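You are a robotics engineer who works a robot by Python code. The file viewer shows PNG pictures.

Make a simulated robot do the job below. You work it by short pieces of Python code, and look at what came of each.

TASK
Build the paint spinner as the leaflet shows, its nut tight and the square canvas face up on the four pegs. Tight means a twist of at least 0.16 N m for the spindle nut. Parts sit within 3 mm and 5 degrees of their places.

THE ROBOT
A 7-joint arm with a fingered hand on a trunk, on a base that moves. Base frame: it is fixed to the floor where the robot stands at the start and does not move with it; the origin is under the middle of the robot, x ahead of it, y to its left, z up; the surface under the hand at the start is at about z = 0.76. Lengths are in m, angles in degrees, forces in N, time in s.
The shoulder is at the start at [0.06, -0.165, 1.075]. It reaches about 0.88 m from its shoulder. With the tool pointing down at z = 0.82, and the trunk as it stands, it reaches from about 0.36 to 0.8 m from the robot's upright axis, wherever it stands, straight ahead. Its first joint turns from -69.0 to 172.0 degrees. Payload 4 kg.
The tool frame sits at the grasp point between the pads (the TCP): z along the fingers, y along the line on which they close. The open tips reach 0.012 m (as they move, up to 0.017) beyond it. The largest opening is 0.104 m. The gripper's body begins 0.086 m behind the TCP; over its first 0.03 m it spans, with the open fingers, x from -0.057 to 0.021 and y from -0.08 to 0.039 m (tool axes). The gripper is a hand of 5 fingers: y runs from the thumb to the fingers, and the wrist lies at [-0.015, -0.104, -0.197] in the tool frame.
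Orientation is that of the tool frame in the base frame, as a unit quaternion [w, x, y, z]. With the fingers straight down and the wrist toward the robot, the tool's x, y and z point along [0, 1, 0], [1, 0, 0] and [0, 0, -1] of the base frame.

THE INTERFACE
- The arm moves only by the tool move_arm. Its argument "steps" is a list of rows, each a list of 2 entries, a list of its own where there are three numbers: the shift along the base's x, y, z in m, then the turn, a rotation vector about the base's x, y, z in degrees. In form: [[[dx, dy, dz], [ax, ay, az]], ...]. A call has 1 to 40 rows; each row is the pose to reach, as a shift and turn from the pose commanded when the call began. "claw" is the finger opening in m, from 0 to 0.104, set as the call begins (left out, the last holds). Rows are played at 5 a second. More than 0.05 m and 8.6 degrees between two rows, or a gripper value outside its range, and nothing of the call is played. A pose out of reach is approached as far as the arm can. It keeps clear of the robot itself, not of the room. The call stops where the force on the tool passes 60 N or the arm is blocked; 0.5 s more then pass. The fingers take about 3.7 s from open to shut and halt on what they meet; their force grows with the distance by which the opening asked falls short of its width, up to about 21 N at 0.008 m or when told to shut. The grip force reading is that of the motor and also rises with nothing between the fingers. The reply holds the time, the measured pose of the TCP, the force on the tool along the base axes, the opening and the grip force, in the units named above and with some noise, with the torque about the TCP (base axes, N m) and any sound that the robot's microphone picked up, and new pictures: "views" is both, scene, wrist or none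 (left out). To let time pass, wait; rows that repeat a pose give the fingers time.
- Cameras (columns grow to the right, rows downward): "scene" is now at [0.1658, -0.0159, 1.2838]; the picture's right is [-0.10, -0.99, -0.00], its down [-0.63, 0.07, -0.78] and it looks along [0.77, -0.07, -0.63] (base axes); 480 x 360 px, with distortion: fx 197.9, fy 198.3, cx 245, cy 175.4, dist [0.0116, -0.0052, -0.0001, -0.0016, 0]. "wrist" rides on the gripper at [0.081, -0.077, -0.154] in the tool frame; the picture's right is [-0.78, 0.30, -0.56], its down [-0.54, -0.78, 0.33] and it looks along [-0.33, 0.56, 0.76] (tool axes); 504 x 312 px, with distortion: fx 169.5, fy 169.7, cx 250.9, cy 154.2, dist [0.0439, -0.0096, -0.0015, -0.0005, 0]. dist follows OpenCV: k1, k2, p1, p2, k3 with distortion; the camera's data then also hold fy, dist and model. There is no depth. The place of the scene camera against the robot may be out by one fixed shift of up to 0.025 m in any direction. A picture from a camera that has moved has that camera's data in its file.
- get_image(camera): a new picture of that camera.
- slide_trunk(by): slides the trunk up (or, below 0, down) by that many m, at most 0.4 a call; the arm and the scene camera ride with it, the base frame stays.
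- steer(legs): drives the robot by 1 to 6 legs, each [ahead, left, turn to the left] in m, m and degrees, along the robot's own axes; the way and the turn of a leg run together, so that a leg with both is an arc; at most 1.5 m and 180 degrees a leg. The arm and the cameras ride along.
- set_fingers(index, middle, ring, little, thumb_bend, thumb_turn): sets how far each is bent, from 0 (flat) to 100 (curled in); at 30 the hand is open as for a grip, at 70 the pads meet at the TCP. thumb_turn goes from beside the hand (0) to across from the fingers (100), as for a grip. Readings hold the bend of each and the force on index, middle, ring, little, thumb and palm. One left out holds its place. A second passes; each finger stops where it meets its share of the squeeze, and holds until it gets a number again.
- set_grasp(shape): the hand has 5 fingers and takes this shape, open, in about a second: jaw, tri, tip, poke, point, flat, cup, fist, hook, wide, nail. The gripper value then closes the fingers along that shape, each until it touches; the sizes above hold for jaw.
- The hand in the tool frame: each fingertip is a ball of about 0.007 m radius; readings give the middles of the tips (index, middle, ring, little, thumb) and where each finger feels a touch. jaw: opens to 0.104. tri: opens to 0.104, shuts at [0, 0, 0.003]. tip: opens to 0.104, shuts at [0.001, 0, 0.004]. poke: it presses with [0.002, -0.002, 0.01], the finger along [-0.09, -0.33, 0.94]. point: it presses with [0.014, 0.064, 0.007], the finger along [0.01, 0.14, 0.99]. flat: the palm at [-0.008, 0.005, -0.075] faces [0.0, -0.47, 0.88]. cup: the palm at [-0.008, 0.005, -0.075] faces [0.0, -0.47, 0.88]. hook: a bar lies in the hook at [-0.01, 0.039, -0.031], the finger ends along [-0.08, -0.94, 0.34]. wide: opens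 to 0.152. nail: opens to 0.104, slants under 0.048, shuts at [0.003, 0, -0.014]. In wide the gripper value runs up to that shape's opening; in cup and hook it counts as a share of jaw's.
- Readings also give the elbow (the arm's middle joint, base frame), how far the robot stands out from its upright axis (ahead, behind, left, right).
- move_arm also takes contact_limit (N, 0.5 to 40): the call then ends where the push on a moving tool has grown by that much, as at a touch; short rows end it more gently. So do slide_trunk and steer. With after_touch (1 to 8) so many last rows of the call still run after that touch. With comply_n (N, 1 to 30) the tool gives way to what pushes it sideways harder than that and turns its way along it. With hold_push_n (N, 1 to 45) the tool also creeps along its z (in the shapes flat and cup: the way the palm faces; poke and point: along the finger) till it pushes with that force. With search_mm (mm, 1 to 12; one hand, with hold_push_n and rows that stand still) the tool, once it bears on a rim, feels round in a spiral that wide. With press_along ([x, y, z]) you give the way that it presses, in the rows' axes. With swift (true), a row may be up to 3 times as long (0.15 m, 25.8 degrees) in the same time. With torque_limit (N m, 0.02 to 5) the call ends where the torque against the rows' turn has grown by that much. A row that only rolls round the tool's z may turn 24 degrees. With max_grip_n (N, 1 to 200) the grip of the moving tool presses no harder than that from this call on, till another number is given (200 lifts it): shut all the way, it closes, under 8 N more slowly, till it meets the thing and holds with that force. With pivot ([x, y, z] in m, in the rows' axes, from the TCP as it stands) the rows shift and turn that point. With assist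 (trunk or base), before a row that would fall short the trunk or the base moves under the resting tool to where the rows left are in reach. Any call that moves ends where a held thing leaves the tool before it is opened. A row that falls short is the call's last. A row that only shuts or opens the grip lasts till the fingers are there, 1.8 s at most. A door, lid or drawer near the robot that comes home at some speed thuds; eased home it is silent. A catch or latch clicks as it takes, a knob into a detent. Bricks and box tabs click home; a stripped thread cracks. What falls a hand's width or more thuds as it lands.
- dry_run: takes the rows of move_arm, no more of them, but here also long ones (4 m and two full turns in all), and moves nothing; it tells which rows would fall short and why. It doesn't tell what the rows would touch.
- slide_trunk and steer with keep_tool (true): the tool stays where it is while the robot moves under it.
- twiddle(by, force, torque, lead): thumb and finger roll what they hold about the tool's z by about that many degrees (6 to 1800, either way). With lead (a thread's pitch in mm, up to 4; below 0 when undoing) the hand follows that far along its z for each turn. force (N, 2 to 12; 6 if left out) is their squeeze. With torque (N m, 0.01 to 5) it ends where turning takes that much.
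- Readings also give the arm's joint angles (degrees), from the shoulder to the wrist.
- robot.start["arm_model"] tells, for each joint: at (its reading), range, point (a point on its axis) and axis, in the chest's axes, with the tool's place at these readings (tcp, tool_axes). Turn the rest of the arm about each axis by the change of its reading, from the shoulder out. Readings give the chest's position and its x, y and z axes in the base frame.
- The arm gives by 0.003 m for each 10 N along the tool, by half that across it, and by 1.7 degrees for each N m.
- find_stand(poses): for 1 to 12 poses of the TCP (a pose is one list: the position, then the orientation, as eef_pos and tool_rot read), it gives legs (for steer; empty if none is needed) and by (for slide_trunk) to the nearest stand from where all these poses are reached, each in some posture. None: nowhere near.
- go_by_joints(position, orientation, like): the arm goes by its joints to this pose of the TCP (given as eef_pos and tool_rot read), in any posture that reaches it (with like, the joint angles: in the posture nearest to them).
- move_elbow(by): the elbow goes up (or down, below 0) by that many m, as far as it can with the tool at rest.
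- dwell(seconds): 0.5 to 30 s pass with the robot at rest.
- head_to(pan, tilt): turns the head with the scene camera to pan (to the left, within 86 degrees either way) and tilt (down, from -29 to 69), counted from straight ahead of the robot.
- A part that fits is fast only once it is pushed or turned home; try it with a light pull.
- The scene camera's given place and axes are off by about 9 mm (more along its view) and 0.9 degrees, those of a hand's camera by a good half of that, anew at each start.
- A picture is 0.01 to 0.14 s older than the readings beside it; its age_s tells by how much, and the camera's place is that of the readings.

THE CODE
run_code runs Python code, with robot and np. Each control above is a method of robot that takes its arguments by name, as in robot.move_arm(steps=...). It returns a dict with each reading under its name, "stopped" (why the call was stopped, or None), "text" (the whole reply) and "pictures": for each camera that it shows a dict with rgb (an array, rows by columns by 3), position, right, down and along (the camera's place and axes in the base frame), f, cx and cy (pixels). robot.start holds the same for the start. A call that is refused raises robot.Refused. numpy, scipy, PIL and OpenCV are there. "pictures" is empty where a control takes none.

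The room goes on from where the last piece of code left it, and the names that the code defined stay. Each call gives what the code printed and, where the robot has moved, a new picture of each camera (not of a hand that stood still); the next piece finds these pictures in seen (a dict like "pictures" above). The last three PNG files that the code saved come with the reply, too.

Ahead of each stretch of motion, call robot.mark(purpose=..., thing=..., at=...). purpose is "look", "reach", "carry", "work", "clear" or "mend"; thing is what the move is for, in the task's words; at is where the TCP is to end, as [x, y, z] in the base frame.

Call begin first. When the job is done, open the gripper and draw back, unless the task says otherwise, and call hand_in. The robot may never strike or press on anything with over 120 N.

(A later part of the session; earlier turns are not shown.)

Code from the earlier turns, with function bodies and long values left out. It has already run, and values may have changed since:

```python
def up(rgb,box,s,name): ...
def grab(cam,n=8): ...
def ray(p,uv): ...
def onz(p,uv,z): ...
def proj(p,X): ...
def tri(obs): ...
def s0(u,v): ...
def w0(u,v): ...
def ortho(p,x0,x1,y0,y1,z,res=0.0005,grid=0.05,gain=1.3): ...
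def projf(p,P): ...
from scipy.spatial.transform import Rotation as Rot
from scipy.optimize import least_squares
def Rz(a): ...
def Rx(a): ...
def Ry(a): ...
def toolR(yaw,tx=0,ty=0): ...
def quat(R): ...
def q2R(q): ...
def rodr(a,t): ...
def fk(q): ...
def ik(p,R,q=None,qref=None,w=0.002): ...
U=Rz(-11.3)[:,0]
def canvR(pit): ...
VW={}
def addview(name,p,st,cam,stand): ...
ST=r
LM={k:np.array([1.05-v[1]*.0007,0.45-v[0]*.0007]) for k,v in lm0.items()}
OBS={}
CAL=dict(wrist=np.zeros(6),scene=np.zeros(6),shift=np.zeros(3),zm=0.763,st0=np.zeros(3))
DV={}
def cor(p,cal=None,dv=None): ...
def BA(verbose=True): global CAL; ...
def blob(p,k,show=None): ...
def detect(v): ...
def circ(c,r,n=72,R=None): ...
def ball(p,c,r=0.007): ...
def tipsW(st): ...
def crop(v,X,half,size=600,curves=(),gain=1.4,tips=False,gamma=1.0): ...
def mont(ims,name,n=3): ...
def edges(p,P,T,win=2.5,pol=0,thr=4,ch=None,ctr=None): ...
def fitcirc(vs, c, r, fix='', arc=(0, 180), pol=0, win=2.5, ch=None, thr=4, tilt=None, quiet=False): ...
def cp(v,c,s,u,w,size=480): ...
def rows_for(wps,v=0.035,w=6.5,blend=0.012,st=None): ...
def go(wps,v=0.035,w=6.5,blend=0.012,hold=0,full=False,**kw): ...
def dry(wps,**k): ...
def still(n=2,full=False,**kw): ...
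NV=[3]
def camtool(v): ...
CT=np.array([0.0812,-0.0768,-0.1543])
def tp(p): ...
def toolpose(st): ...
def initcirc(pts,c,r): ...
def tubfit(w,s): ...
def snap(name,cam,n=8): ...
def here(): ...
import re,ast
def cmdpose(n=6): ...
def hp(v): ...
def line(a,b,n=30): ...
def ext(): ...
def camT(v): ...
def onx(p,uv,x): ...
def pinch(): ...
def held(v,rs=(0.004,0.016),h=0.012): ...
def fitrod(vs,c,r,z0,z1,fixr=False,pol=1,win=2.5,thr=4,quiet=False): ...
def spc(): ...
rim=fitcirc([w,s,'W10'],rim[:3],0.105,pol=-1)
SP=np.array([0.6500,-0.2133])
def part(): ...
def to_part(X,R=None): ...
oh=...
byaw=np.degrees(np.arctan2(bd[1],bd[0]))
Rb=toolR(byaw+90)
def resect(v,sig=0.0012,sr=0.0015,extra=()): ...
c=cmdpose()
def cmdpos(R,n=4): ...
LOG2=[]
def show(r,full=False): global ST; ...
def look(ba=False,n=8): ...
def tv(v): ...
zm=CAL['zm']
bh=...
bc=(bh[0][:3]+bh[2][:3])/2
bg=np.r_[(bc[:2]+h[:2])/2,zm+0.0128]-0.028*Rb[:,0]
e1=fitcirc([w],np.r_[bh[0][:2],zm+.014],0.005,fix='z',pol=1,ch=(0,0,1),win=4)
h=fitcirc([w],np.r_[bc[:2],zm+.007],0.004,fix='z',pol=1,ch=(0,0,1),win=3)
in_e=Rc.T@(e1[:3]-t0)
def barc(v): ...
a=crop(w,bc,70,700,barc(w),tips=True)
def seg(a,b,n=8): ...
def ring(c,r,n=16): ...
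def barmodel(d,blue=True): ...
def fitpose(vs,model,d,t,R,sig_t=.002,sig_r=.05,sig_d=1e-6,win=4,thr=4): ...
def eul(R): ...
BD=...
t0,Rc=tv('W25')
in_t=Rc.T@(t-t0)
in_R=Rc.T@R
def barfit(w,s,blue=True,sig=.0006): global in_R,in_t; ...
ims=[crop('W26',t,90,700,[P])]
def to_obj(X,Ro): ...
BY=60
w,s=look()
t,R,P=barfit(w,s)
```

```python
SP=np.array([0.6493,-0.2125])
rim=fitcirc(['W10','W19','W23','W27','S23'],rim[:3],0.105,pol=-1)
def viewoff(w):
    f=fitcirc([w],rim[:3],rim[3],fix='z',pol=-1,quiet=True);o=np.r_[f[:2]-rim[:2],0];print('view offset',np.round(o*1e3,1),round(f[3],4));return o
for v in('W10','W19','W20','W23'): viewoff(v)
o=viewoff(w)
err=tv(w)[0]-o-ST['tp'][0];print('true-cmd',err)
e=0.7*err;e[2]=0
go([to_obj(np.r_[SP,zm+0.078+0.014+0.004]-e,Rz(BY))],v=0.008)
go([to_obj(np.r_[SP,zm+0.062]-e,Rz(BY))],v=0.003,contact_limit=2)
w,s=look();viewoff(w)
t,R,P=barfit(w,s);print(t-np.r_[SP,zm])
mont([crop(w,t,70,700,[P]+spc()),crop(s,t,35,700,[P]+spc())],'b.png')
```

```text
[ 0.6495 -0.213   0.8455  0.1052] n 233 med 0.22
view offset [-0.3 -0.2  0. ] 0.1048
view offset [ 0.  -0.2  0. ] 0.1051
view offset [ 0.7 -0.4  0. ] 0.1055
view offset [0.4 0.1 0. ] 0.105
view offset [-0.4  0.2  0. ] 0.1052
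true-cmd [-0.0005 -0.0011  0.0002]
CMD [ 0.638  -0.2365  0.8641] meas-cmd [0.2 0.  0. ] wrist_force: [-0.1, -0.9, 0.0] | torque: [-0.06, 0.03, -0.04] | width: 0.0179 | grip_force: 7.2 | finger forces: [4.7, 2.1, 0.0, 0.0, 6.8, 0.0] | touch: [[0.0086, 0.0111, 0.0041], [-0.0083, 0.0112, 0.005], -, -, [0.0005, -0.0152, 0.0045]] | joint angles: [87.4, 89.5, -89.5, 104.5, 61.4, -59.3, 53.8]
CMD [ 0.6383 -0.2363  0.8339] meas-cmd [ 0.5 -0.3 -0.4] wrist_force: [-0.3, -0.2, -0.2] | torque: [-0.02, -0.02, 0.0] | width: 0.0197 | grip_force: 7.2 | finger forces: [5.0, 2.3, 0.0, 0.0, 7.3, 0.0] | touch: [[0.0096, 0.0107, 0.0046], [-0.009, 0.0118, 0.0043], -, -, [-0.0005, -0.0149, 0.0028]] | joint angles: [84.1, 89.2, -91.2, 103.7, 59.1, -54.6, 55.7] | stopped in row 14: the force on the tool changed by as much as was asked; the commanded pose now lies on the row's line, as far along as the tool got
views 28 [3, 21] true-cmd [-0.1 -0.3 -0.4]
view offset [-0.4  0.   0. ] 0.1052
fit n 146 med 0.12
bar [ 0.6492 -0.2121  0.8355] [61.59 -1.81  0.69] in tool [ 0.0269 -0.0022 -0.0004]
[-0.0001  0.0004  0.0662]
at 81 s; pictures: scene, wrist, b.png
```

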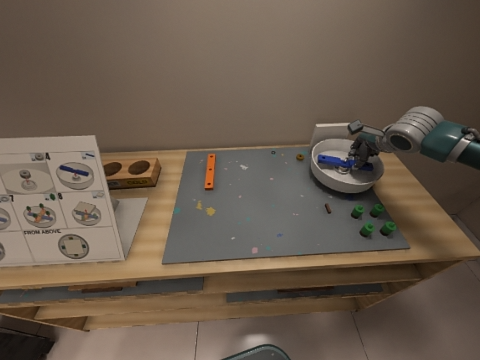

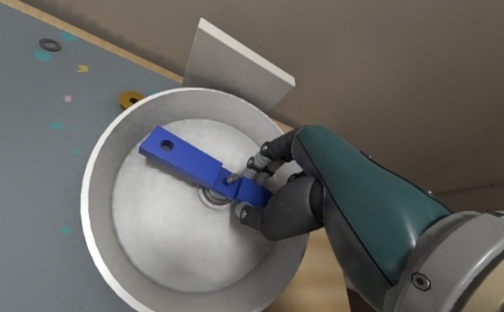

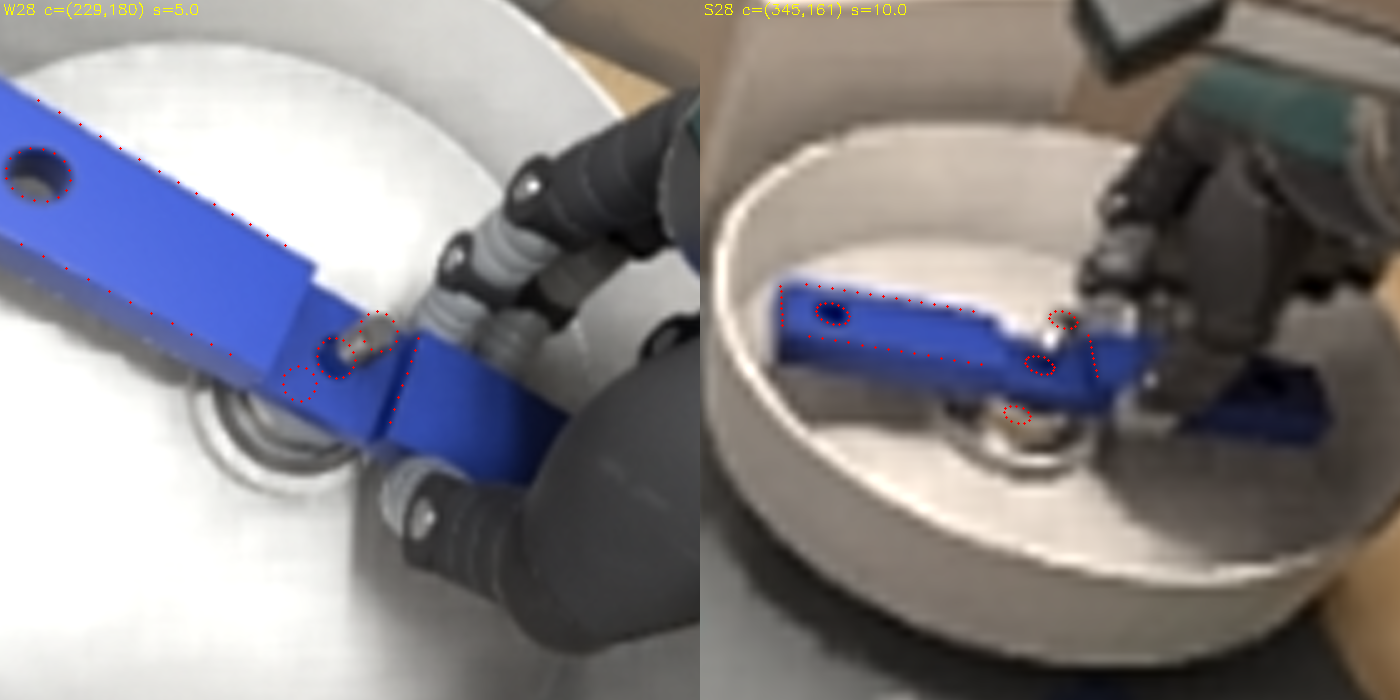

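```python
oh=[fitcirc(v,h[:3],h[3],pol=1,win=2,thr=5) for h,v in zip(oh,(['W10','W14','W24','W26'],['W10','W14','W24','W26','W11'],['W10','W14','W24','W26','W11']))]
od=oh[2][:3]-oh[0][:3];oyaw=np.degrees(np.arctan2(od[1],od[0]));oc=np.mean([h[:3] for h in oh],0);print(oyaw,oc)
Ro=toolR(oyaw+90);og=np.r_[oc[:2],zm+0.0128]-0.0345*Ro[:,0]+0.0015*Ro[:,1]
t0=ST['tp'][0]
path=[(t0+[0,0,0.06],None),(t0+[0.02,0.12,0.07],toolR(5)),(og+[0,-0.02,0.07],Ro),(og+[0,0,0.03],Ro)]
dry(path+[(og,Ro)])
robot.mark(purpose="clear", thing="blue bar", at=(t0+[0,0,0.06]).tolist())
still(1,claw=0.04)
w,s=look();viewoff(w)
t,R,_,P=fitpose([w,s],barmodel,BD,t,R,sig_t=.001,sig_r=.04);print(t-np.r_[SP,zm],eul(R));BLUE=(t,R)
```

```text
[0.721  0.2149 0.7832 0.005 ] n 288 med 0.13
[0.7854 0.2008 0.7833 0.0041] n 360 med 0.16
[0.8499 0.1867 0.7832 0.0049] n 360 med 0.14
-12.34888904350139 [0.7855 0.2008 0.7832]
every row is in reach
fingertips at the last pose, as now bent (base frame): [[0.814, 0.212, 0.778], [0.832, 0.209, 0.778], [0.843, 0.185, 0.848], [0.854, 0.181, 0.852], [0.815, 0.175, 0.779]]
CMD [ 0.6379 -0.2364  0.8342] meas-cmd [ 0.9 -0.3 -0.6] wrist_force: [0.2, 0.5, 0.3] | mean force: [0.17, -0.08, 0.08] | torque: [0.02, -0.01, -0.01] | width: 0.0381 | grip_force: 0.1 | finger forces: [0.0, 0.0, 0.0, 0.0, 0.1, 0.1] | joint angles: [84.1, 89.2, -91.2, 103.8, 59.1, -54.6, 55.7]
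views 29 [3, 21] true-cmd [ 0.2 -0.2 -0.6]
view offset [-0.4  0.1  0. ] 0.1051
fit n 148 med 0.1
[-0.0003  0.0006  0.066 ] [61.83  0.64  1.  ]
at 83 s; pictures: scene, wrist
```

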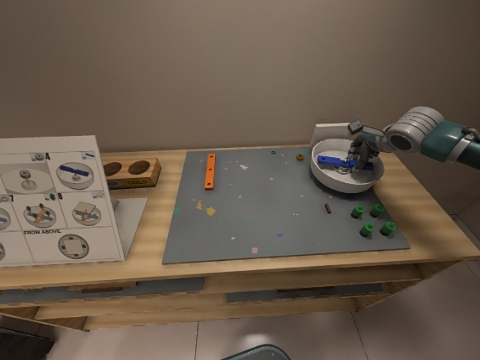

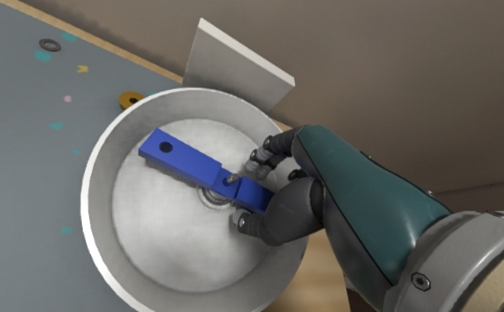

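```python
robot.mark(purpose="reach", thing="orange bar", at=og.tolist())
go(path,v=0.04,w=7,blend=0.015)
w,s=look()
om=lambda d:barmodel(d,False)
t,R,_,P=fitpose([w],om,BD,np.r_[oc[:2],zm+.014],Rz(oyaw+180),sig_t=[.002,.002,.0005],sig_r=[.002,.002,.03]);print(t,eul(R))
e=tv(w)[0]-ST['tp'][0]-(t-oc);print('true-cmd',e)
g=og-np.r_[0.7*e[:2],0]
go([(g+[0,0,0.012],Ro),(g,Ro)],v=0.010,blend=0.003)
still(2,claw=0.0,max_grip_n=7,full=True)
w,s=look()
t,R,_,P=fitpose([w],om,BD,np.r_[t[:2],zm+.014],R,sig_t=[.002,.002,.0005],sig_r=[.002,.002,.03]);print(t,eul(R))
t0,Rc=tv(w);in_t=Rc.T@(t-t0);in_R=Rc.T@R;print(in_t)
a=crop(w,t,90,700,[P],tips=True)
robot.mark(purpose="carry", thing="orange bar", at=[SP[0],SP[1],zm+0.065])
go([(ST['tp'][0]+[0,0,0.024],None)],v=0.008)
w,s=look()
in_R=Ry(-4)@in_R;in_t=in_t+[0,0,0.002]
t,R,P=barfit(w,None,False,sig=0.001)
mont([a,crop(w,t,90,700,[P],tips=True)],'a.png')
```

```text
CMD [0.8198 0.1944 0.812 ] meas-cmd [ 1.2  0.3 -0.5] wrist_force: [-0.1, -0.3, -0.9] | torque: [-0.01, -0.02, -0.03] | width: 0.0381 | grip_force: 0.1 | finger forces: [0.1, 0.1, 0.1, 0.1, 0.0, 0.0] | joint angles: [79.5, 21.1, -77.8, 47.5, 108.2, -67.4, -58.8]
views 30 [3, 17] true-cmd [ 0.1  0.5 -0.2]
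fit n 79 med 0.05
[0.7855 0.2011 0.7834] [167.7   -0.    -0.01]
true-cmd [ 0.0001  0.0002 -0.0004]
CMD [0.8195 0.1948 0.7822] meas-cmd [ 0.7  0.6 -0.3] wrist_force: [-0.7, -0.1, 0.7] | torque: [-0.01, 0.01, 0.0] | width: 0.0381 | grip_force: 0.0 | finger forces: [0.1, 0.0, 0.0, 0.1, 0.0, 0.1] | joint angles: [78.2, 20.0, -80.1, 45.1, 109.9, -65.5, -61.3]
CMD [0.8195 0.1953 0.7822] meas-cmd [ 0.2 -0.2 -0.6] wrist_force: [0.1, 1.0, 0.0] | mean force: [0.08, 0.19, 0.18] | torque: [0.06, 0.02, -0.04] | width: 0.0188 | grip_force: 7.0 | shape: tri | bend: [62.0, 63.0, 99.0, 100.0, 61.0, 100.0] | finger forces: [5.3, 2.6, 0.0, 0.0, 7.9, 0.0] | fingertips: [[0.0102, 0.0145, 0.0051], [-0.0079, 0.0155, 0.0042], [-0.0249, -0.0065, -0.0607], [-0.0362, -0.0074, -0.067], [-0.0004, -0.0204, 0.0026]] | touch: [[0.0099, 0.0112, 0.0051], [-0.0084, 0.0107, 0.0039], -, -, [-0.0001, -0.0146, 0.0034]] | joint angles: [78.1, 20.2, -80.2, 45.4, 109.8, -65.3, -61.1] | joints allow a turn about the tool's z of: [160.0, -10.0] | stands out: [0.755, 0.24, 0.24, 0.336]
views 31 [2, 17] true-cmd [-0.2 -0.4 -0.6]
fit n 79 med 0.05
[0.7849 0.1994 0.7831] [168.37  -0.    -0.01]
[ 0.0346 -0.0032 -0.0016]
CMD [0.8195 0.1954 0.8061] meas-cmd [0.8 0.1 1.1] wrist_force: [0.2, 0.1, -0.7] | torque: [0.0, -0.02, 0.02] | width: 0.0193 | grip_force: 6.7 | finger forces: [5.0, 3.0, 0.0, 0.1, 8.0, 0.0] | touch: [[0.0089, 0.0101, 0.0047], [-0.0092, 0.0117, 0.0033], -, -, [-0.0011, -0.0154, 0.0029]] | joint angles: [80.0, 20.8, -79.4, 46.8, 109.4, -67.1, -59.1]
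views 32 [3, 17] true-cmd [ 0.4 -0.1  0.3]
fit n 79 med 0.04
bar [0.7853 0.1991 0.8055] [169.64   4.1    0.06] in tool [ 0.0346 -0.0038  0.0009]
at 93 s; pictures: scene, wrist, a.png
```

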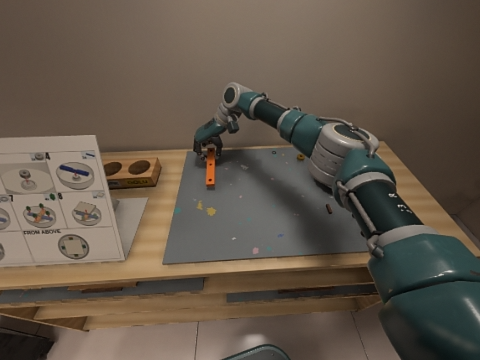

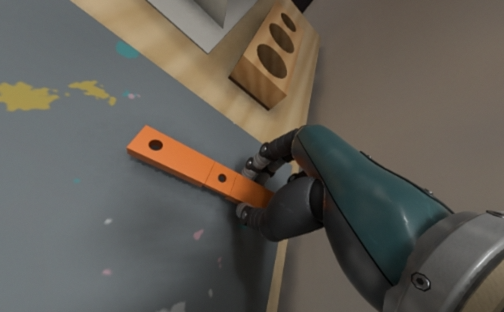

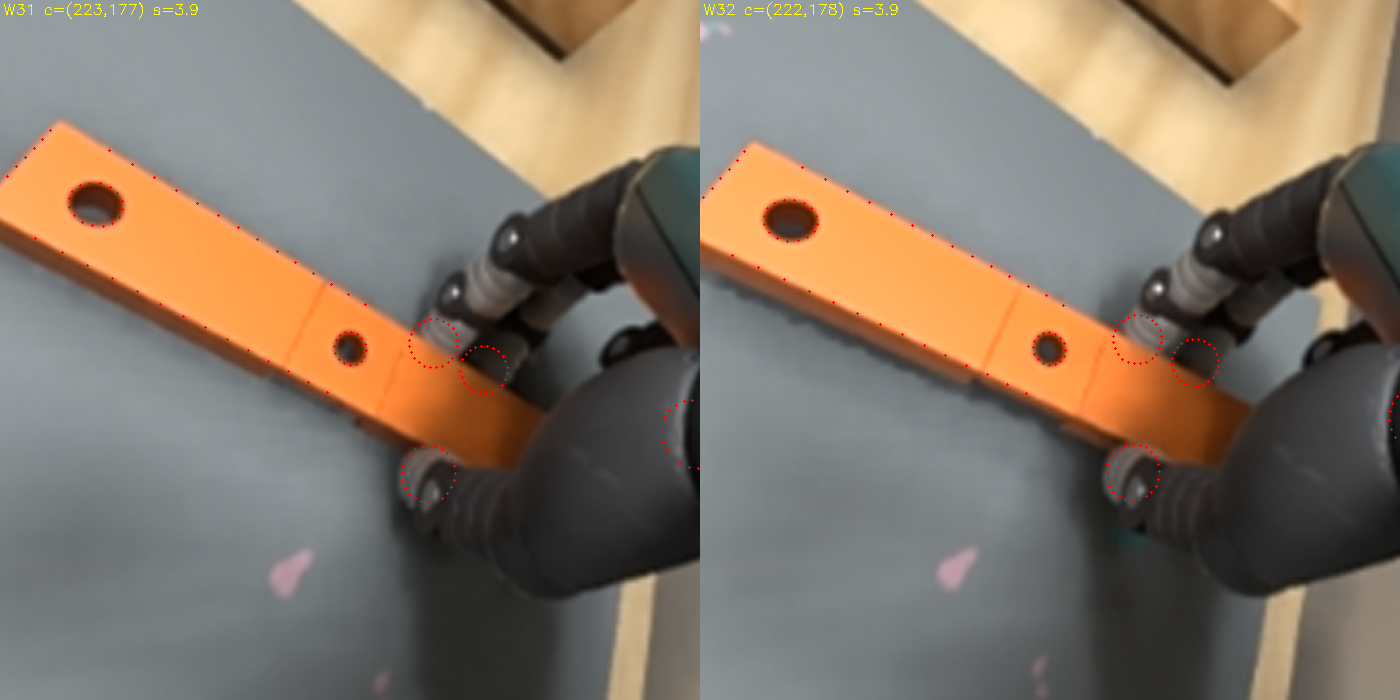

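```python
OY=151.8
go([to_obj([0.755,0.17,0.865],Rz(167)),to_obj([SP[0]-.004,SP[1]+.04,zm+.13],Rz(OY)),to_obj(np.r_[SP,zm+0.078+0.014+0.012],Rz(OY))],v=0.03,blend=0.02)
w,s=look();o=viewoff(w)
t,R,P=barfit(w,s,False);print(t-o-np.r_[SP,zm])
def crossmodel(d,both=False,x0=0.03):
    L,Wd,N,rc,rp=d;h=Wd/2
    S=[ring([.066,0,0],rp),seg([L,-h,0],[L,h,0]),seg([x0,h,0],[L,h,0],10),seg([x0,-h,0],[L,-h,0],10)]
    P,T=np.vstack([s[0] for s in S]),np.vstack([s[1] for s in S]);A=(0,90,180,270) if both else(0,180)
    return np.vstack([P@Rz(a).T for a in A]),np.vstack([T@Rz(a).T for a in A])
tb,Rbb,_,Pb=fitpose([w,s],crossmodel,BD,np.r_[SP,zm+.066]+o,BLUE[1],sig_t=.0005,sig_r=[.02,.02,.05]);print(tb-o-np.r_[SP,zm],eul(Rbb))
mont([crop(w,t,100,700,[P,Pb]+spc()),crop(s,t,35,700,[P,Pb]+spc())],'b.png')
```

```text
CMD [ 0.681  -0.227   0.8717] meas-cmd [-0.8 -1.2  0. ] wrist_force: [-0.4, 1.0, -0.2] | torque: [-0.05, -0.02, 0.01] | width: 0.0193 | grip_force: 7.0 | finger forces: [5.7, 2.6, 0.0, 0.0, 8.2, 0.0] | touch: [[0.0091, 0.01, 0.0047], [-0.0092, 0.0119, 0.0038], -, -, [-0.0003, -0.0152, 0.0028]] | joint angles: [80.7, 65.3, -72.9, 51.4, 117.8, -87.6, -72.9]
views 33 [14, 21] true-cmd [-0.7 -0.6  0.5]
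view offset [ 0.4 -0.4  0. ] 0.1053
fit n 141 med 0.1
bar [ 0.6486 -0.2136  0.874 ] [152.42  -1.01   1.13] in tool [ 0.0344 -0.0036  0.0008]
[-0.0011 -0.0007  0.1046]
fit n 167 med 0.16
[-0.0001  0.0004  0.0658] [62.4  -0.02  0.13]
at 97 s; pictures: scene, wrist, b.png
```

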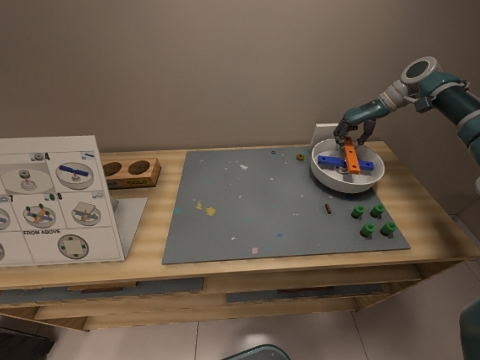

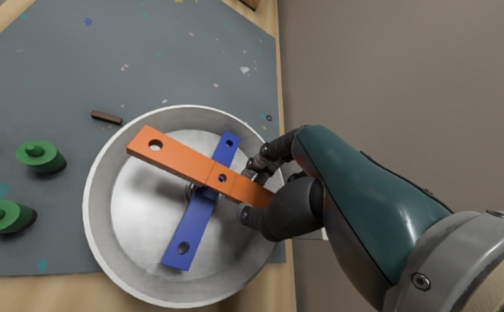

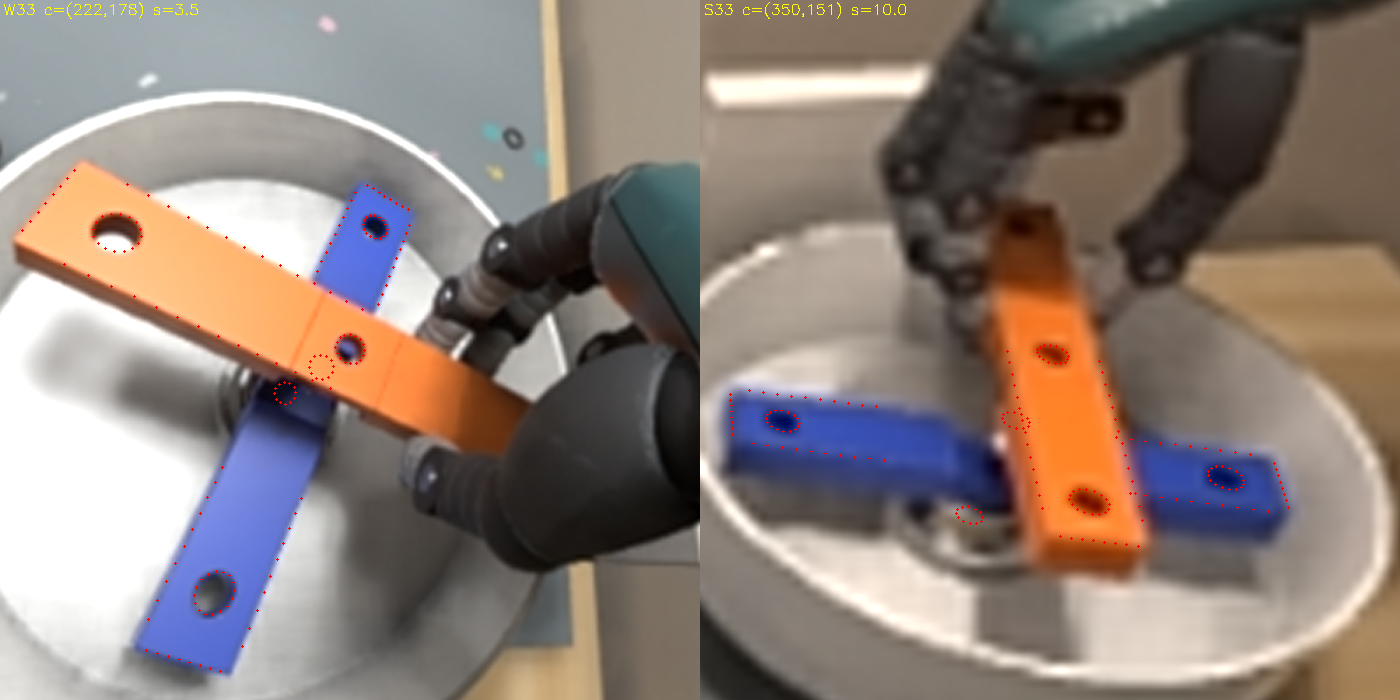

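```python
SP=np.array([0.6492,-0.2123]);OY=152.4
err=tv(w)[0]-o-ST['tp'][0];e=0.8*err;e[2]=0;print(e)
go([to_obj(np.r_[SP,zm+0.078+0.007+0.006]-e,Rz(OY))],v=0.008)
go([to_obj(np.r_[SP,zm+0.062]-e,Rz(OY))],v=0.003,contact_limit=2.5)
w,s=look();o=viewoff(w)
t,R,P=barfit(w,s,False);print(t-o-np.r_[SP,zm])
tb,Rbb,_,Pb=fitpose([w,s],crossmodel,BD,np.r_[SP,zm+.066]+o,Rbb,sig_t=.0005,sig_r=[.02,.02,.05]);print(tb-o-np.r_[SP,zm],eul(Rbb))
mont([crop(w,t,60,700,[]),crop(s,t,35,700,[P,Pb])],'b.png')
```

```text
[-0.0009 -0.0002  0.    ]
CMD [ 0.6817 -0.2262  0.8595] meas-cmd [ 1.5 -0.3 -0.4] wrist_force: [-0.6, -0.4, -0.7] | torque: [-0.02, -0.02, -0.01] | width: 0.0194 | grip_force: 6.8 | finger forces: [5.8, 2.3, 0.1, 0.0, 8.1, 0.0] | touch: [[0.0096, 0.0111, 0.0046], [-0.0091, 0.0107, 0.0042], -, -, [0.0003, -0.0153, 0.0033]] | joint angles: [78.4, 65.8, -72.2, 52.1, 119.0, -85.3, -74.4]
CMD [ 0.6819 -0.2263  0.8374] meas-cmd [0.1 0.1 0.6] wrist_force: [-0.5, -0.6, 1.0] | torque: [0.03, 0.0, 0.0] | width: 0.0199 | grip_force: 7.9 | finger forces: [6.1, 2.0, 0.0, 0.0, 8.3, 0.0] | touch: [[0.0093, 0.0109, 0.0046], [-0.009, 0.0109, 0.0042], -, -, [0.0004, -0.0156, 0.0032]] | joint angles: [77.6, 65.6, -75.4, 51.5, 121.3, -82.8, -76.5] | stopped in row 11: the force on the tool changed by as much as was asked; the commanded pose now lies on the row's line, as far along as the tool got
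views 34 [10, 21] true-cmd [0.3 0.4 0.8]
view offset [ 0.6 -0.4  0. ] 0.1052
fit n 136 med 0.12
bar [ 0.6506 -0.212   0.8408] [152.58  -5.63  -0.27] in tool [ 0.0344 -0.0037 -0.0007]
[0.0009 0.0007 0.0714]
fit n 165 med 0.15
[-0.0003  0.0004  0.0657] [62.64  0.39  0.41]
at 101 s; pictures: scene, wrist, b.png
```

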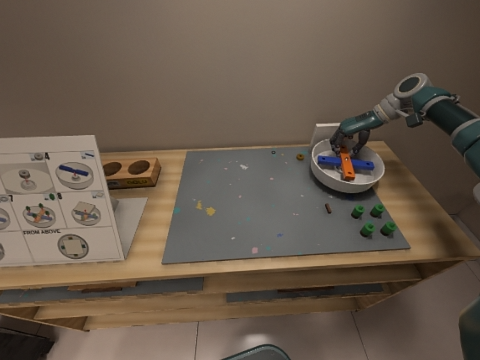

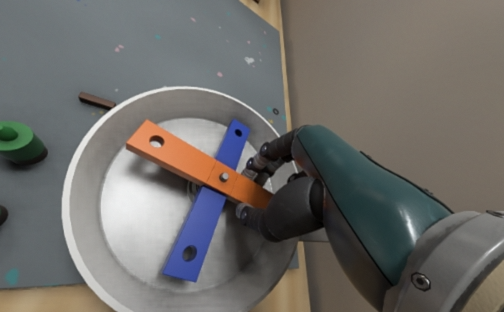

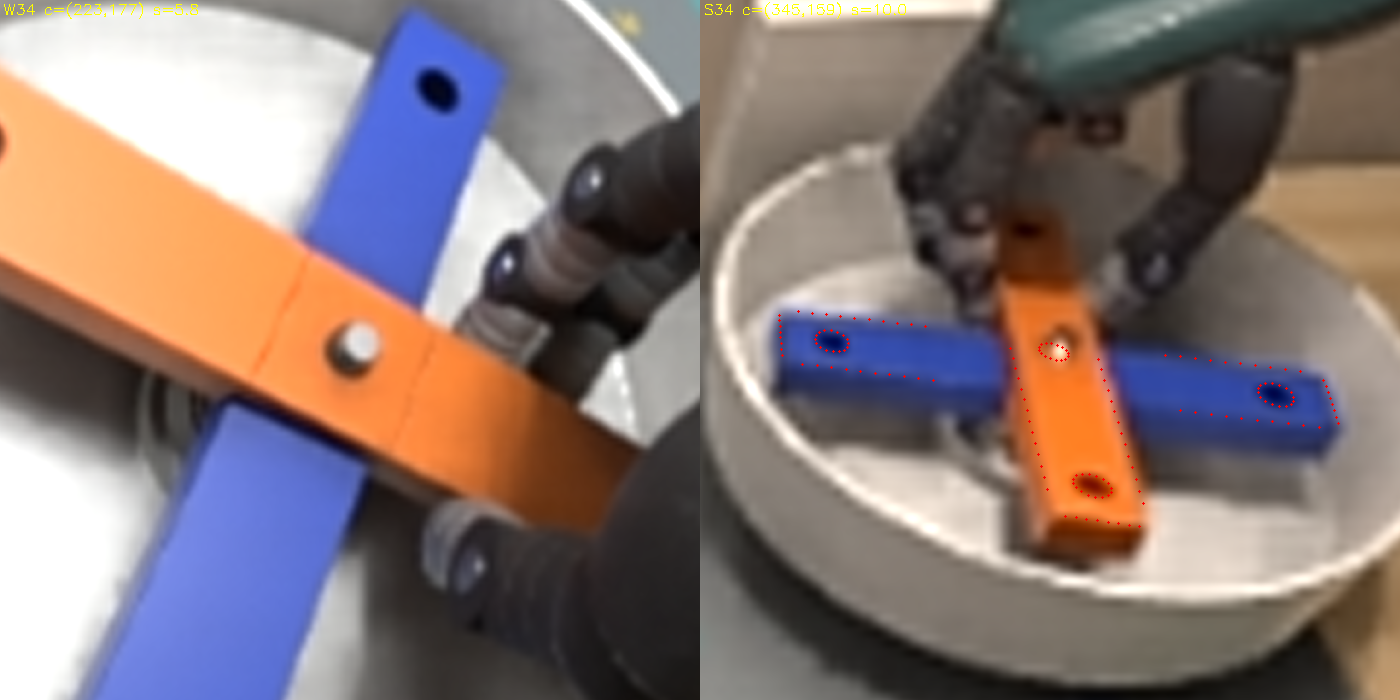

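```python
go([to_obj(np.r_[SP,zm+0.0700]-e*0.3,Rz(OY))],v=0.003,w=2.5)
w,s=look();o=viewoff(w)
t,R,P=barfit(w,s,False);print(t-o-np.r_[SP,zm])
mont([crop(w,t,60,700,[]),crop(s,t,35,700,[P,Pb])],'b.png')
```

```text
CMD [ 0.6811 -0.2262  0.8403] meas-cmd [-0.5  0.   0.2] wrist_force: [1.7, -0.5, -0.8] | torque: [-0.02, 0.0, -0.01] | width: 0.0199 | grip_force: 6.3 | finger forces: [5.7, 2.2, 0.0, 0.0, 7.7, 0.1] | touch: [[0.0083, 0.0096, 0.0038], [-0.0093, 0.0108, 0.0038], -, -, [0.0001, -0.0142, 0.0037]] | joint angles: [76.0, 70.3, -74.4, 60.1, 120.7, -76.2, -76.1]
views 35 [10, 21] true-cmd [-0.6  0.1  0.7]
view offset [ 0.7 -0.4  0. ] 0.1054
fit n 142 med 0.13
bar [ 0.6486 -0.212   0.8398] [151.18   5.2   -0.04] in tool [ 0.0347 -0.0039 -0.0002]
[-0.0012  0.0007  0.0704]
at 102 s; pictures: scene, wrist, b.png
```

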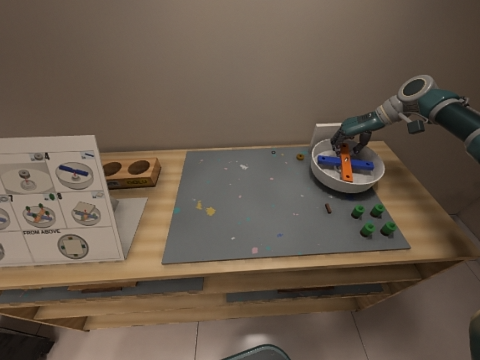

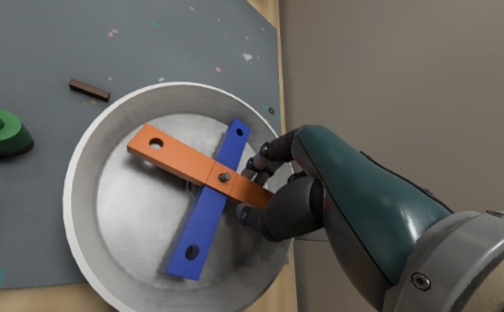

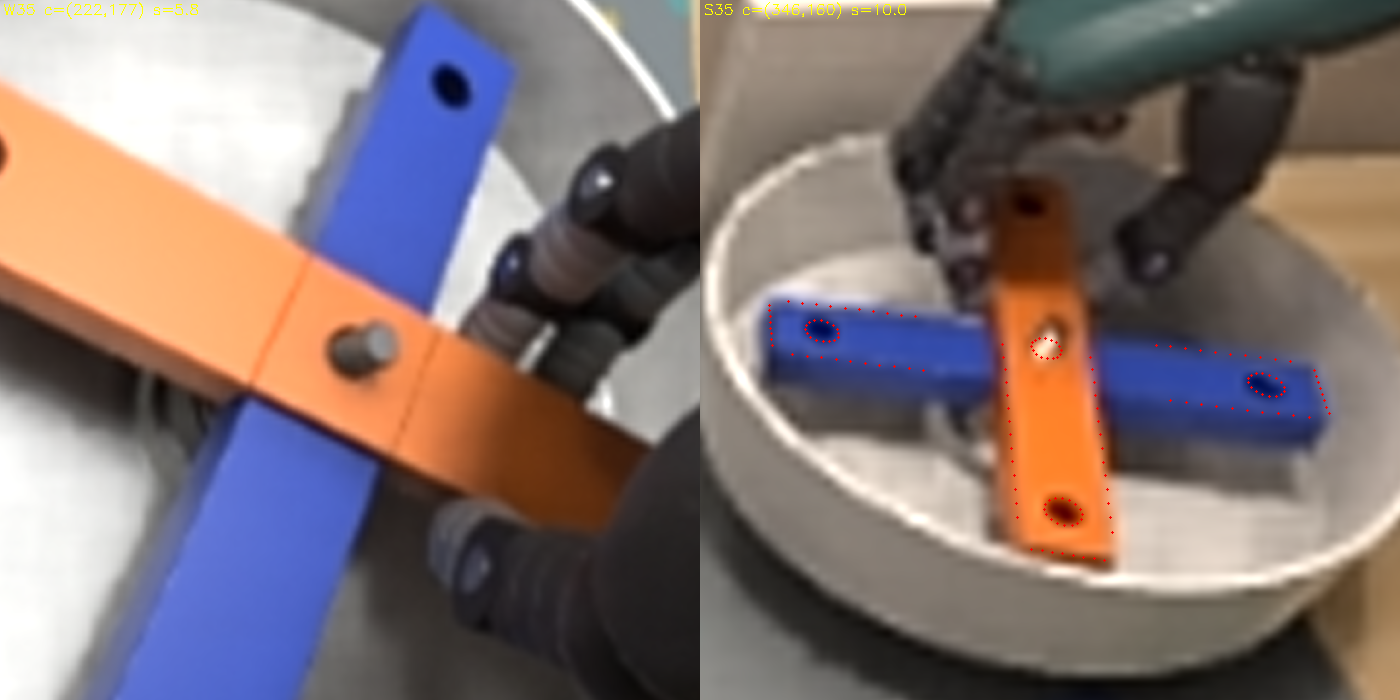

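```python
go([to_obj(np.r_[SP+[0.0006,-0.0002],zm+0.0650],Rz(152)@Ry(1.5))],v=0.002,w=1.5,contact_limit=4)
w,s=look();o=viewoff(w)
in_R=Ry(1.5)@in_R
t,R,P=barfit(w,s,False);print(t-o-np.r_[SP,zm])
mont([crop(w,t,60,700,[]),crop(s,t,35,700,[P,Pb])],'b.png')
```

```text
CMD [ 0.682  -0.2261  0.8333] meas-cmd [ 0.1 -0.2  0.4] wrist_force: [0.1, -0.3, -0.7] | torque: [-0.03, -0.01, -0.03] | width: 0.0199 | grip_force: 7.2 | finger forces: [5.8, 2.1, 0.0, 0.1, 7.9, 0.1] | touch: [[0.0088, 0.0101, 0.0044], [-0.0097, 0.0109, 0.0041], -, -, [-0.0002, -0.0157, 0.0036]] | joint angles: [76.1, 67.1, -74.5, 54.3, 121.2, -80.3, -77.0]
views 36 [10, 21] true-cmd [-0.1  0.   0.8]
view offset [ 0.7 -0.4  0. ] 0.1055
fit n 131 med 0.14
bar [ 0.6499 -0.2121  0.8353] [152.12  -0.03   0.51] in tool [ 0.0347 -0.0037 -0.0005]
[0.     0.0006 0.0659]
at 104 s; pictures: scene, wrist, b.png
```

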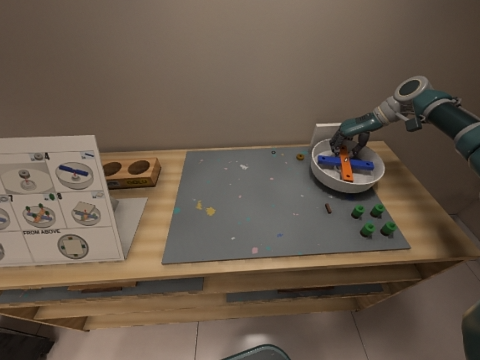

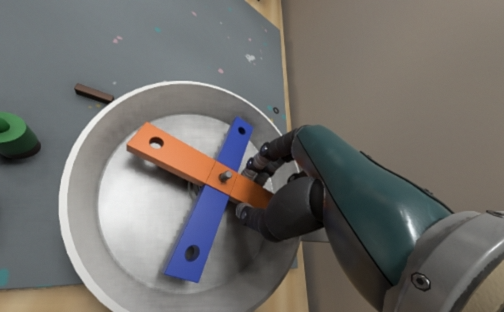

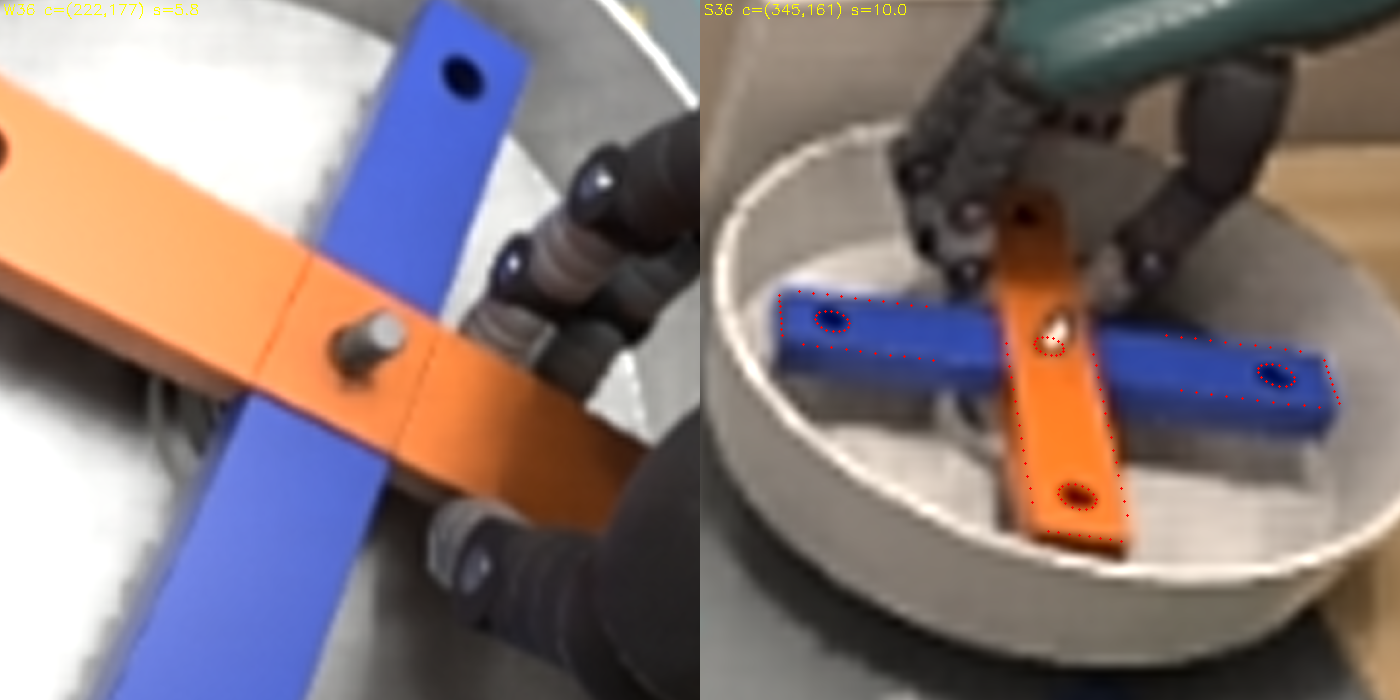

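```python
robot.mark(purpose="clear", thing="orange bar", at=(ST['tp'][0]+[0,0,0.06]).tolist())
still(1,claw=0.038)
w,s=look();o=viewoff(w)
cm4=lambda d:crossmodel(d,True)
tb,RX,_,Pb=fitpose([w,s],cm4,BD,np.r_[SP,zm+.066]+o,Rbb,sig_t=.0005,sig_r=[.02,.02,.05]);print(tb-o-np.r_[SP,zm],eul(RX))
vsW=['W27','W28','W23','W33','W10']
wa=fitcirc(vsW,[0.822,-0.044,zm+.0016],0.008,pol=1,win=2.5);wi=fitcirc(vsW,wa[:3],0.0042,pol=-1,win=1.5)
nh=fitcirc(['W27','W23','W10'],[0.765,-0.127,zm+.012],0.0036,pol=1,win=3);nt=fitcirc(['W27','W23','W10'],nh[:3],0.014,win=2,arc=(80,180))
print('u washer',wa[:3]@U,'nut',nh[:3]@U)
cs=[circ(x[:3],x[3],20) for x in(wa,wi,nh,nt)]
mont([crop(v,wa[:3],16,480,cs,1.8) for v in('W28','W23','W33')]+[crop(v,nh[:3],20,480,cs,1.8) for v in('W27','W23','W10')],'a.png')
mont([crop('S11',(22,205),24,700,[],1.5),crop('L2',(44,212),18,700,[],1.5)],'b.png')
```

```text
CMD [ 0.6821 -0.2262  0.8334] meas-cmd [-0.  -0.2  0.5] wrist_force: [0.1, -0.2, 0.3] | mean force: [0.04, -0.07, -0.13] | torque: [0.0, -0.01, -0.02] | width: 0.038 | grip_force: 0.0 | finger forces: [0.0, 0.0, 0.0, 0.0, 0.0, 0.1] | joint angles: [76.2, 67.1, -74.5, 54.3, 121.2, -80.3, -77.0]
views 37 [10, 21] true-cmd [-0.2  0.   0.9]
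view offset [ 0.8 -0.4  0. ] 0.1055
fit n 305 med 0.17
[-0.      0.0003  0.0659] [62.45 -0.1   0.21]
[ 0.8228 -0.0445  0.7698  0.0084] n 338 med 0.19
[ 0.823  -0.0444  0.7695  0.0036] n 359 med 0.16
[ 0.7608 -0.1238  0.7849  0.0038] n 216 med 0.13
[ 0.7616 -0.1239  0.7835  0.0134] n 111 med 0.07
u washer 0.8155535040687104 nut 0.7702978056976705
at 106 s; pictures: scene, wrist, a.png, b.png
```

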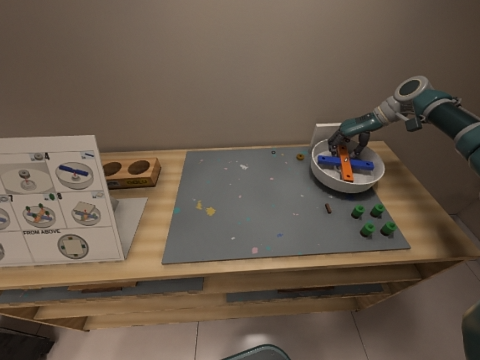

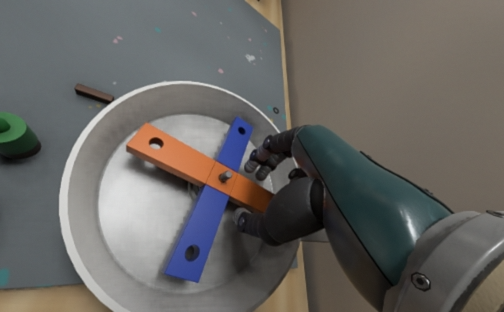

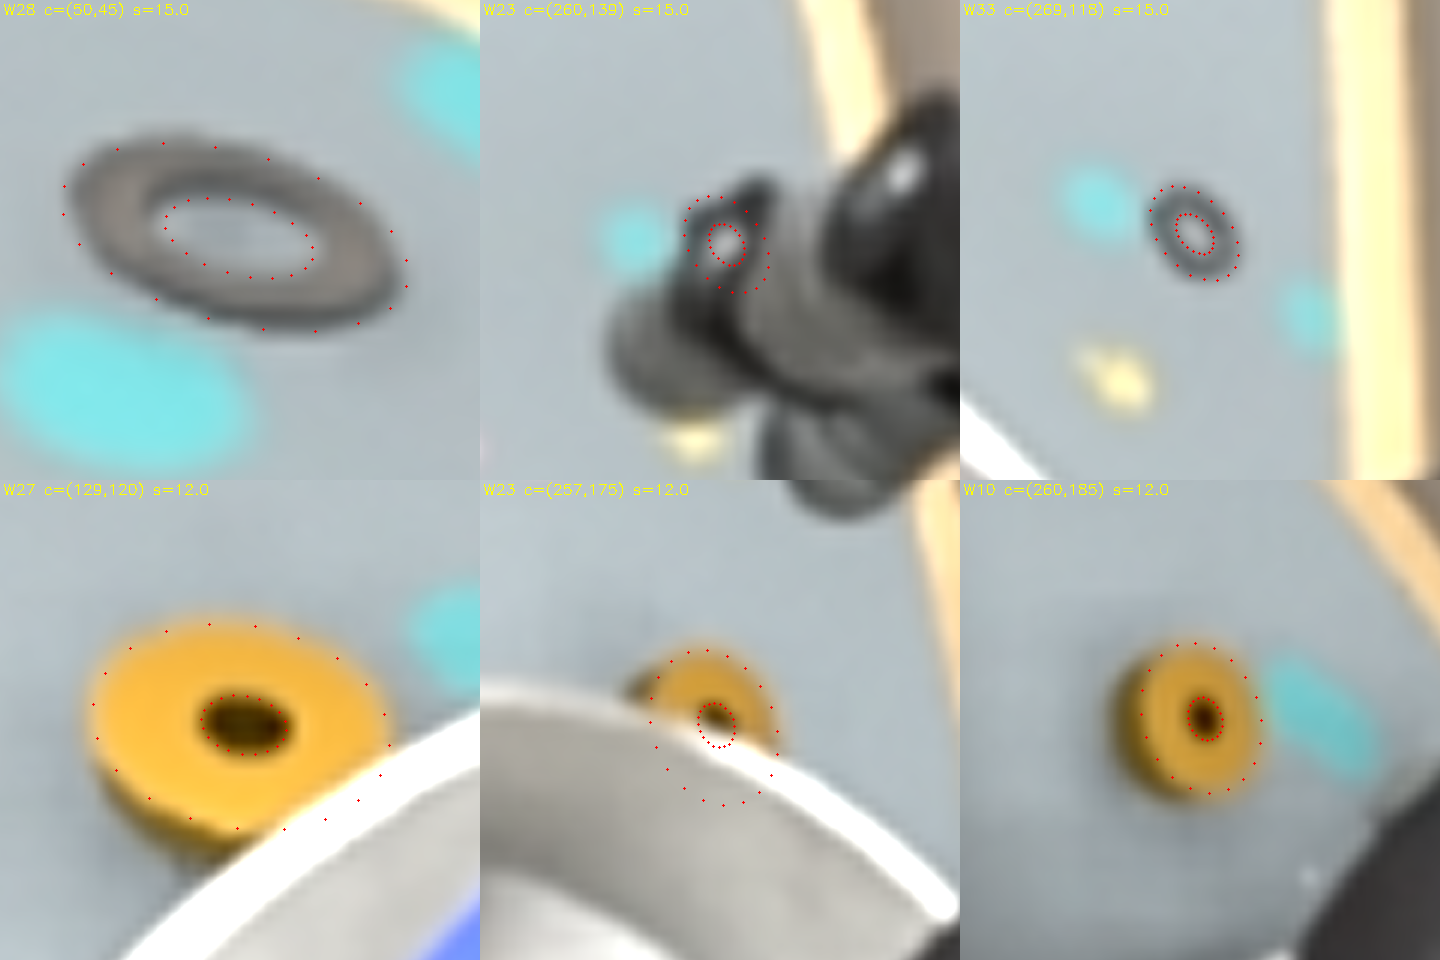

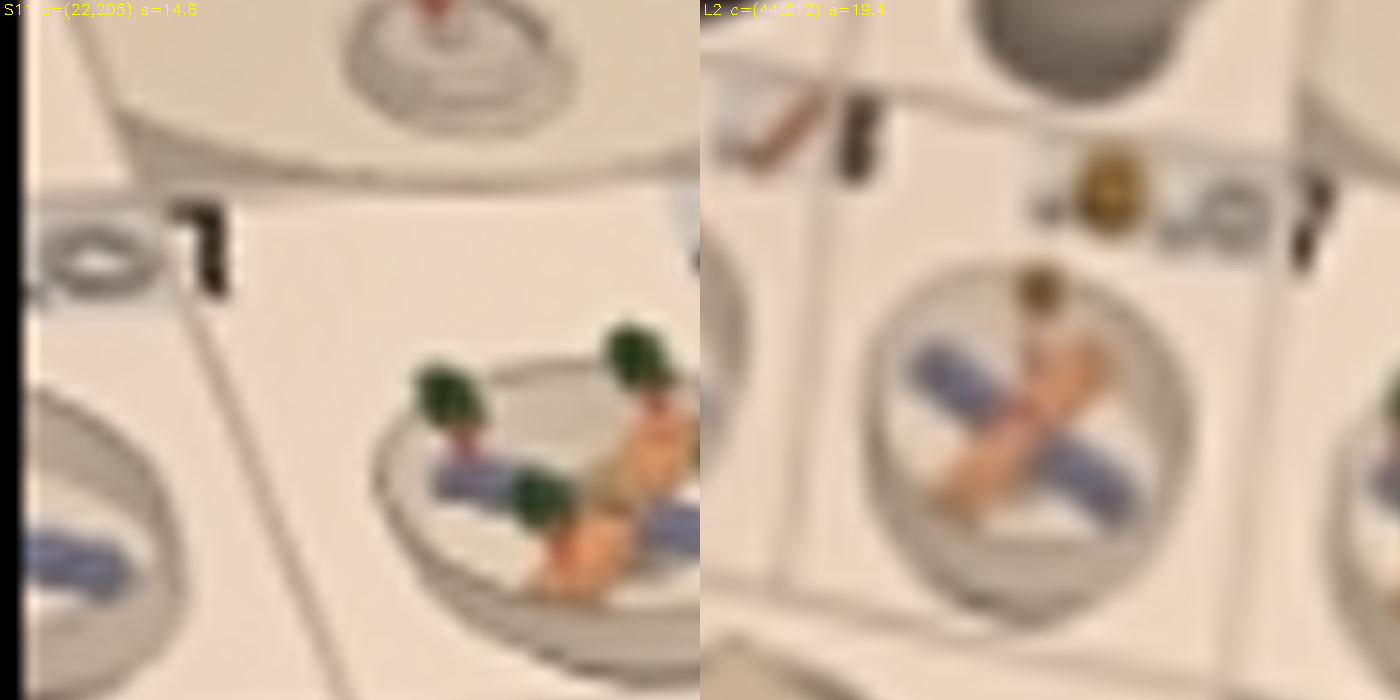

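```python
t0=ST['tp'][0];Rw=toolR(14)
go([(t0+[-0.003,0.002,0.06],None),([0.69,-0.13,0.90],toolR(35))],blend=0.012)
robot.mark(purpose="reach", thing="washer", at=[wa[0],wa[1],zm-0.007])
show(robot.set_grasp(shape='nail'))
w,s=look()
tb,RX,_,Pb=fitpose([w,s],cm4,BD,np.r_[SP,zm+.066],RX,sig_t=.0005,sig_r=[.02,.02,.05]);print(tb-np.r_[SP,zm],eul(RX))
pn=np.array([0.002,0,-0.0148])
go([(np.r_[wa[:2],zm+0.075]-0.03*U-Rw@pn,Rw),(np.r_[wa[:2],zm+0.03]-0.008*U-Rw@pn,Rw)],v=0.02,claw=0.026,full=True)
w,s=look()
w2=fitcirc([w],np.r_[wa[:2],zm+.0008],0.0082,fix='z',pol=1,win=3)
print('pinch',tv(w)[0]+tv(w)[1]@pinch()-w2[:3])
mont([crop(w,w2[:3]+[0,0,.015],50,900,[circ(w2[:3],w2[3],20)],1.8,tips=True)],'a.png')
```

```text
CMD [ 0.6895 -0.13    0.9004] meas-cmd [-0.4  0.4 -0.3] wrist_force: [-0.2, 0.2, 0.3] | torque: [-0.02, -0.01, 0.01] | width: 0.038 | grip_force: 0.1 | finger forces: [0.0, 0.0, 0.0, 0.0, 0.0, 0.1] | joint angles: [84.0, 75.1, -77.4, 87.9, 103.3, -62.9, -25.3]
CMD [ 0.6896 -0.13    0.9012] meas-cmd [-0.4  0.5 -1.2] wrist_force: [0.3, -0.4, 0.0] | torque: [0.02, -0.03, 0.03] | width: 0.0941 | grip_force: 0.0 | finger forces: [0.0, 0.0, 0.0, 0.0, 0.0, 0.1] | joint angles: [84.0, 75.0, -77.3, 87.8, 103.4, -63.0, -25.4]
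views 38 [16, 21] true-cmd [-0.4 -0.2 -1.1]
fit n 270 med 0.13
[0.0006 0.0002 0.0659] [62.41  0.1   0.18]
CMD [ 0.8154 -0.045   0.7836] meas-cmd [-0.2  0.7 -0.6] wrist_force: [0.3, -0.2, 0.1] | torque: [-0.01, 0.0, -0.03] | width: 0.0267 | grip_force: 0.1 | shape: nail | bend: [71.0, 93.0, 95.0, 96.0, 50.0, 100.0] | finger forces: [0.1, 0.0, 0.1, 0.0, 0.1, 0.1] | fingertips: [[0.0023, 0.0203, -0.0138], [-0.0088, -0.0038, -0.0471], [-0.0257, -0.0071, -0.0553], [-0.0355, -0.0085, -0.0616], [0.0021, -0.0211, -0.0149]] | joint angles: [77.6, 51.5, -84.9, 73.0, 77.6, -46.9, 10.1] | joints allow a turn about the tool's z of: [130.0, -60.0] | stands out: [0.746, 0.24, 0.24, 0.488]
views 39 [4, 19] true-cmd [ 0.4  0.8 -0.6]
[ 0.8212 -0.0431  0.7702  0.0073] n 48 med 0.2
pinch [-0.0063  0.001   0.0271]
at 115 s; pictures: scene, wrist, a.png
```

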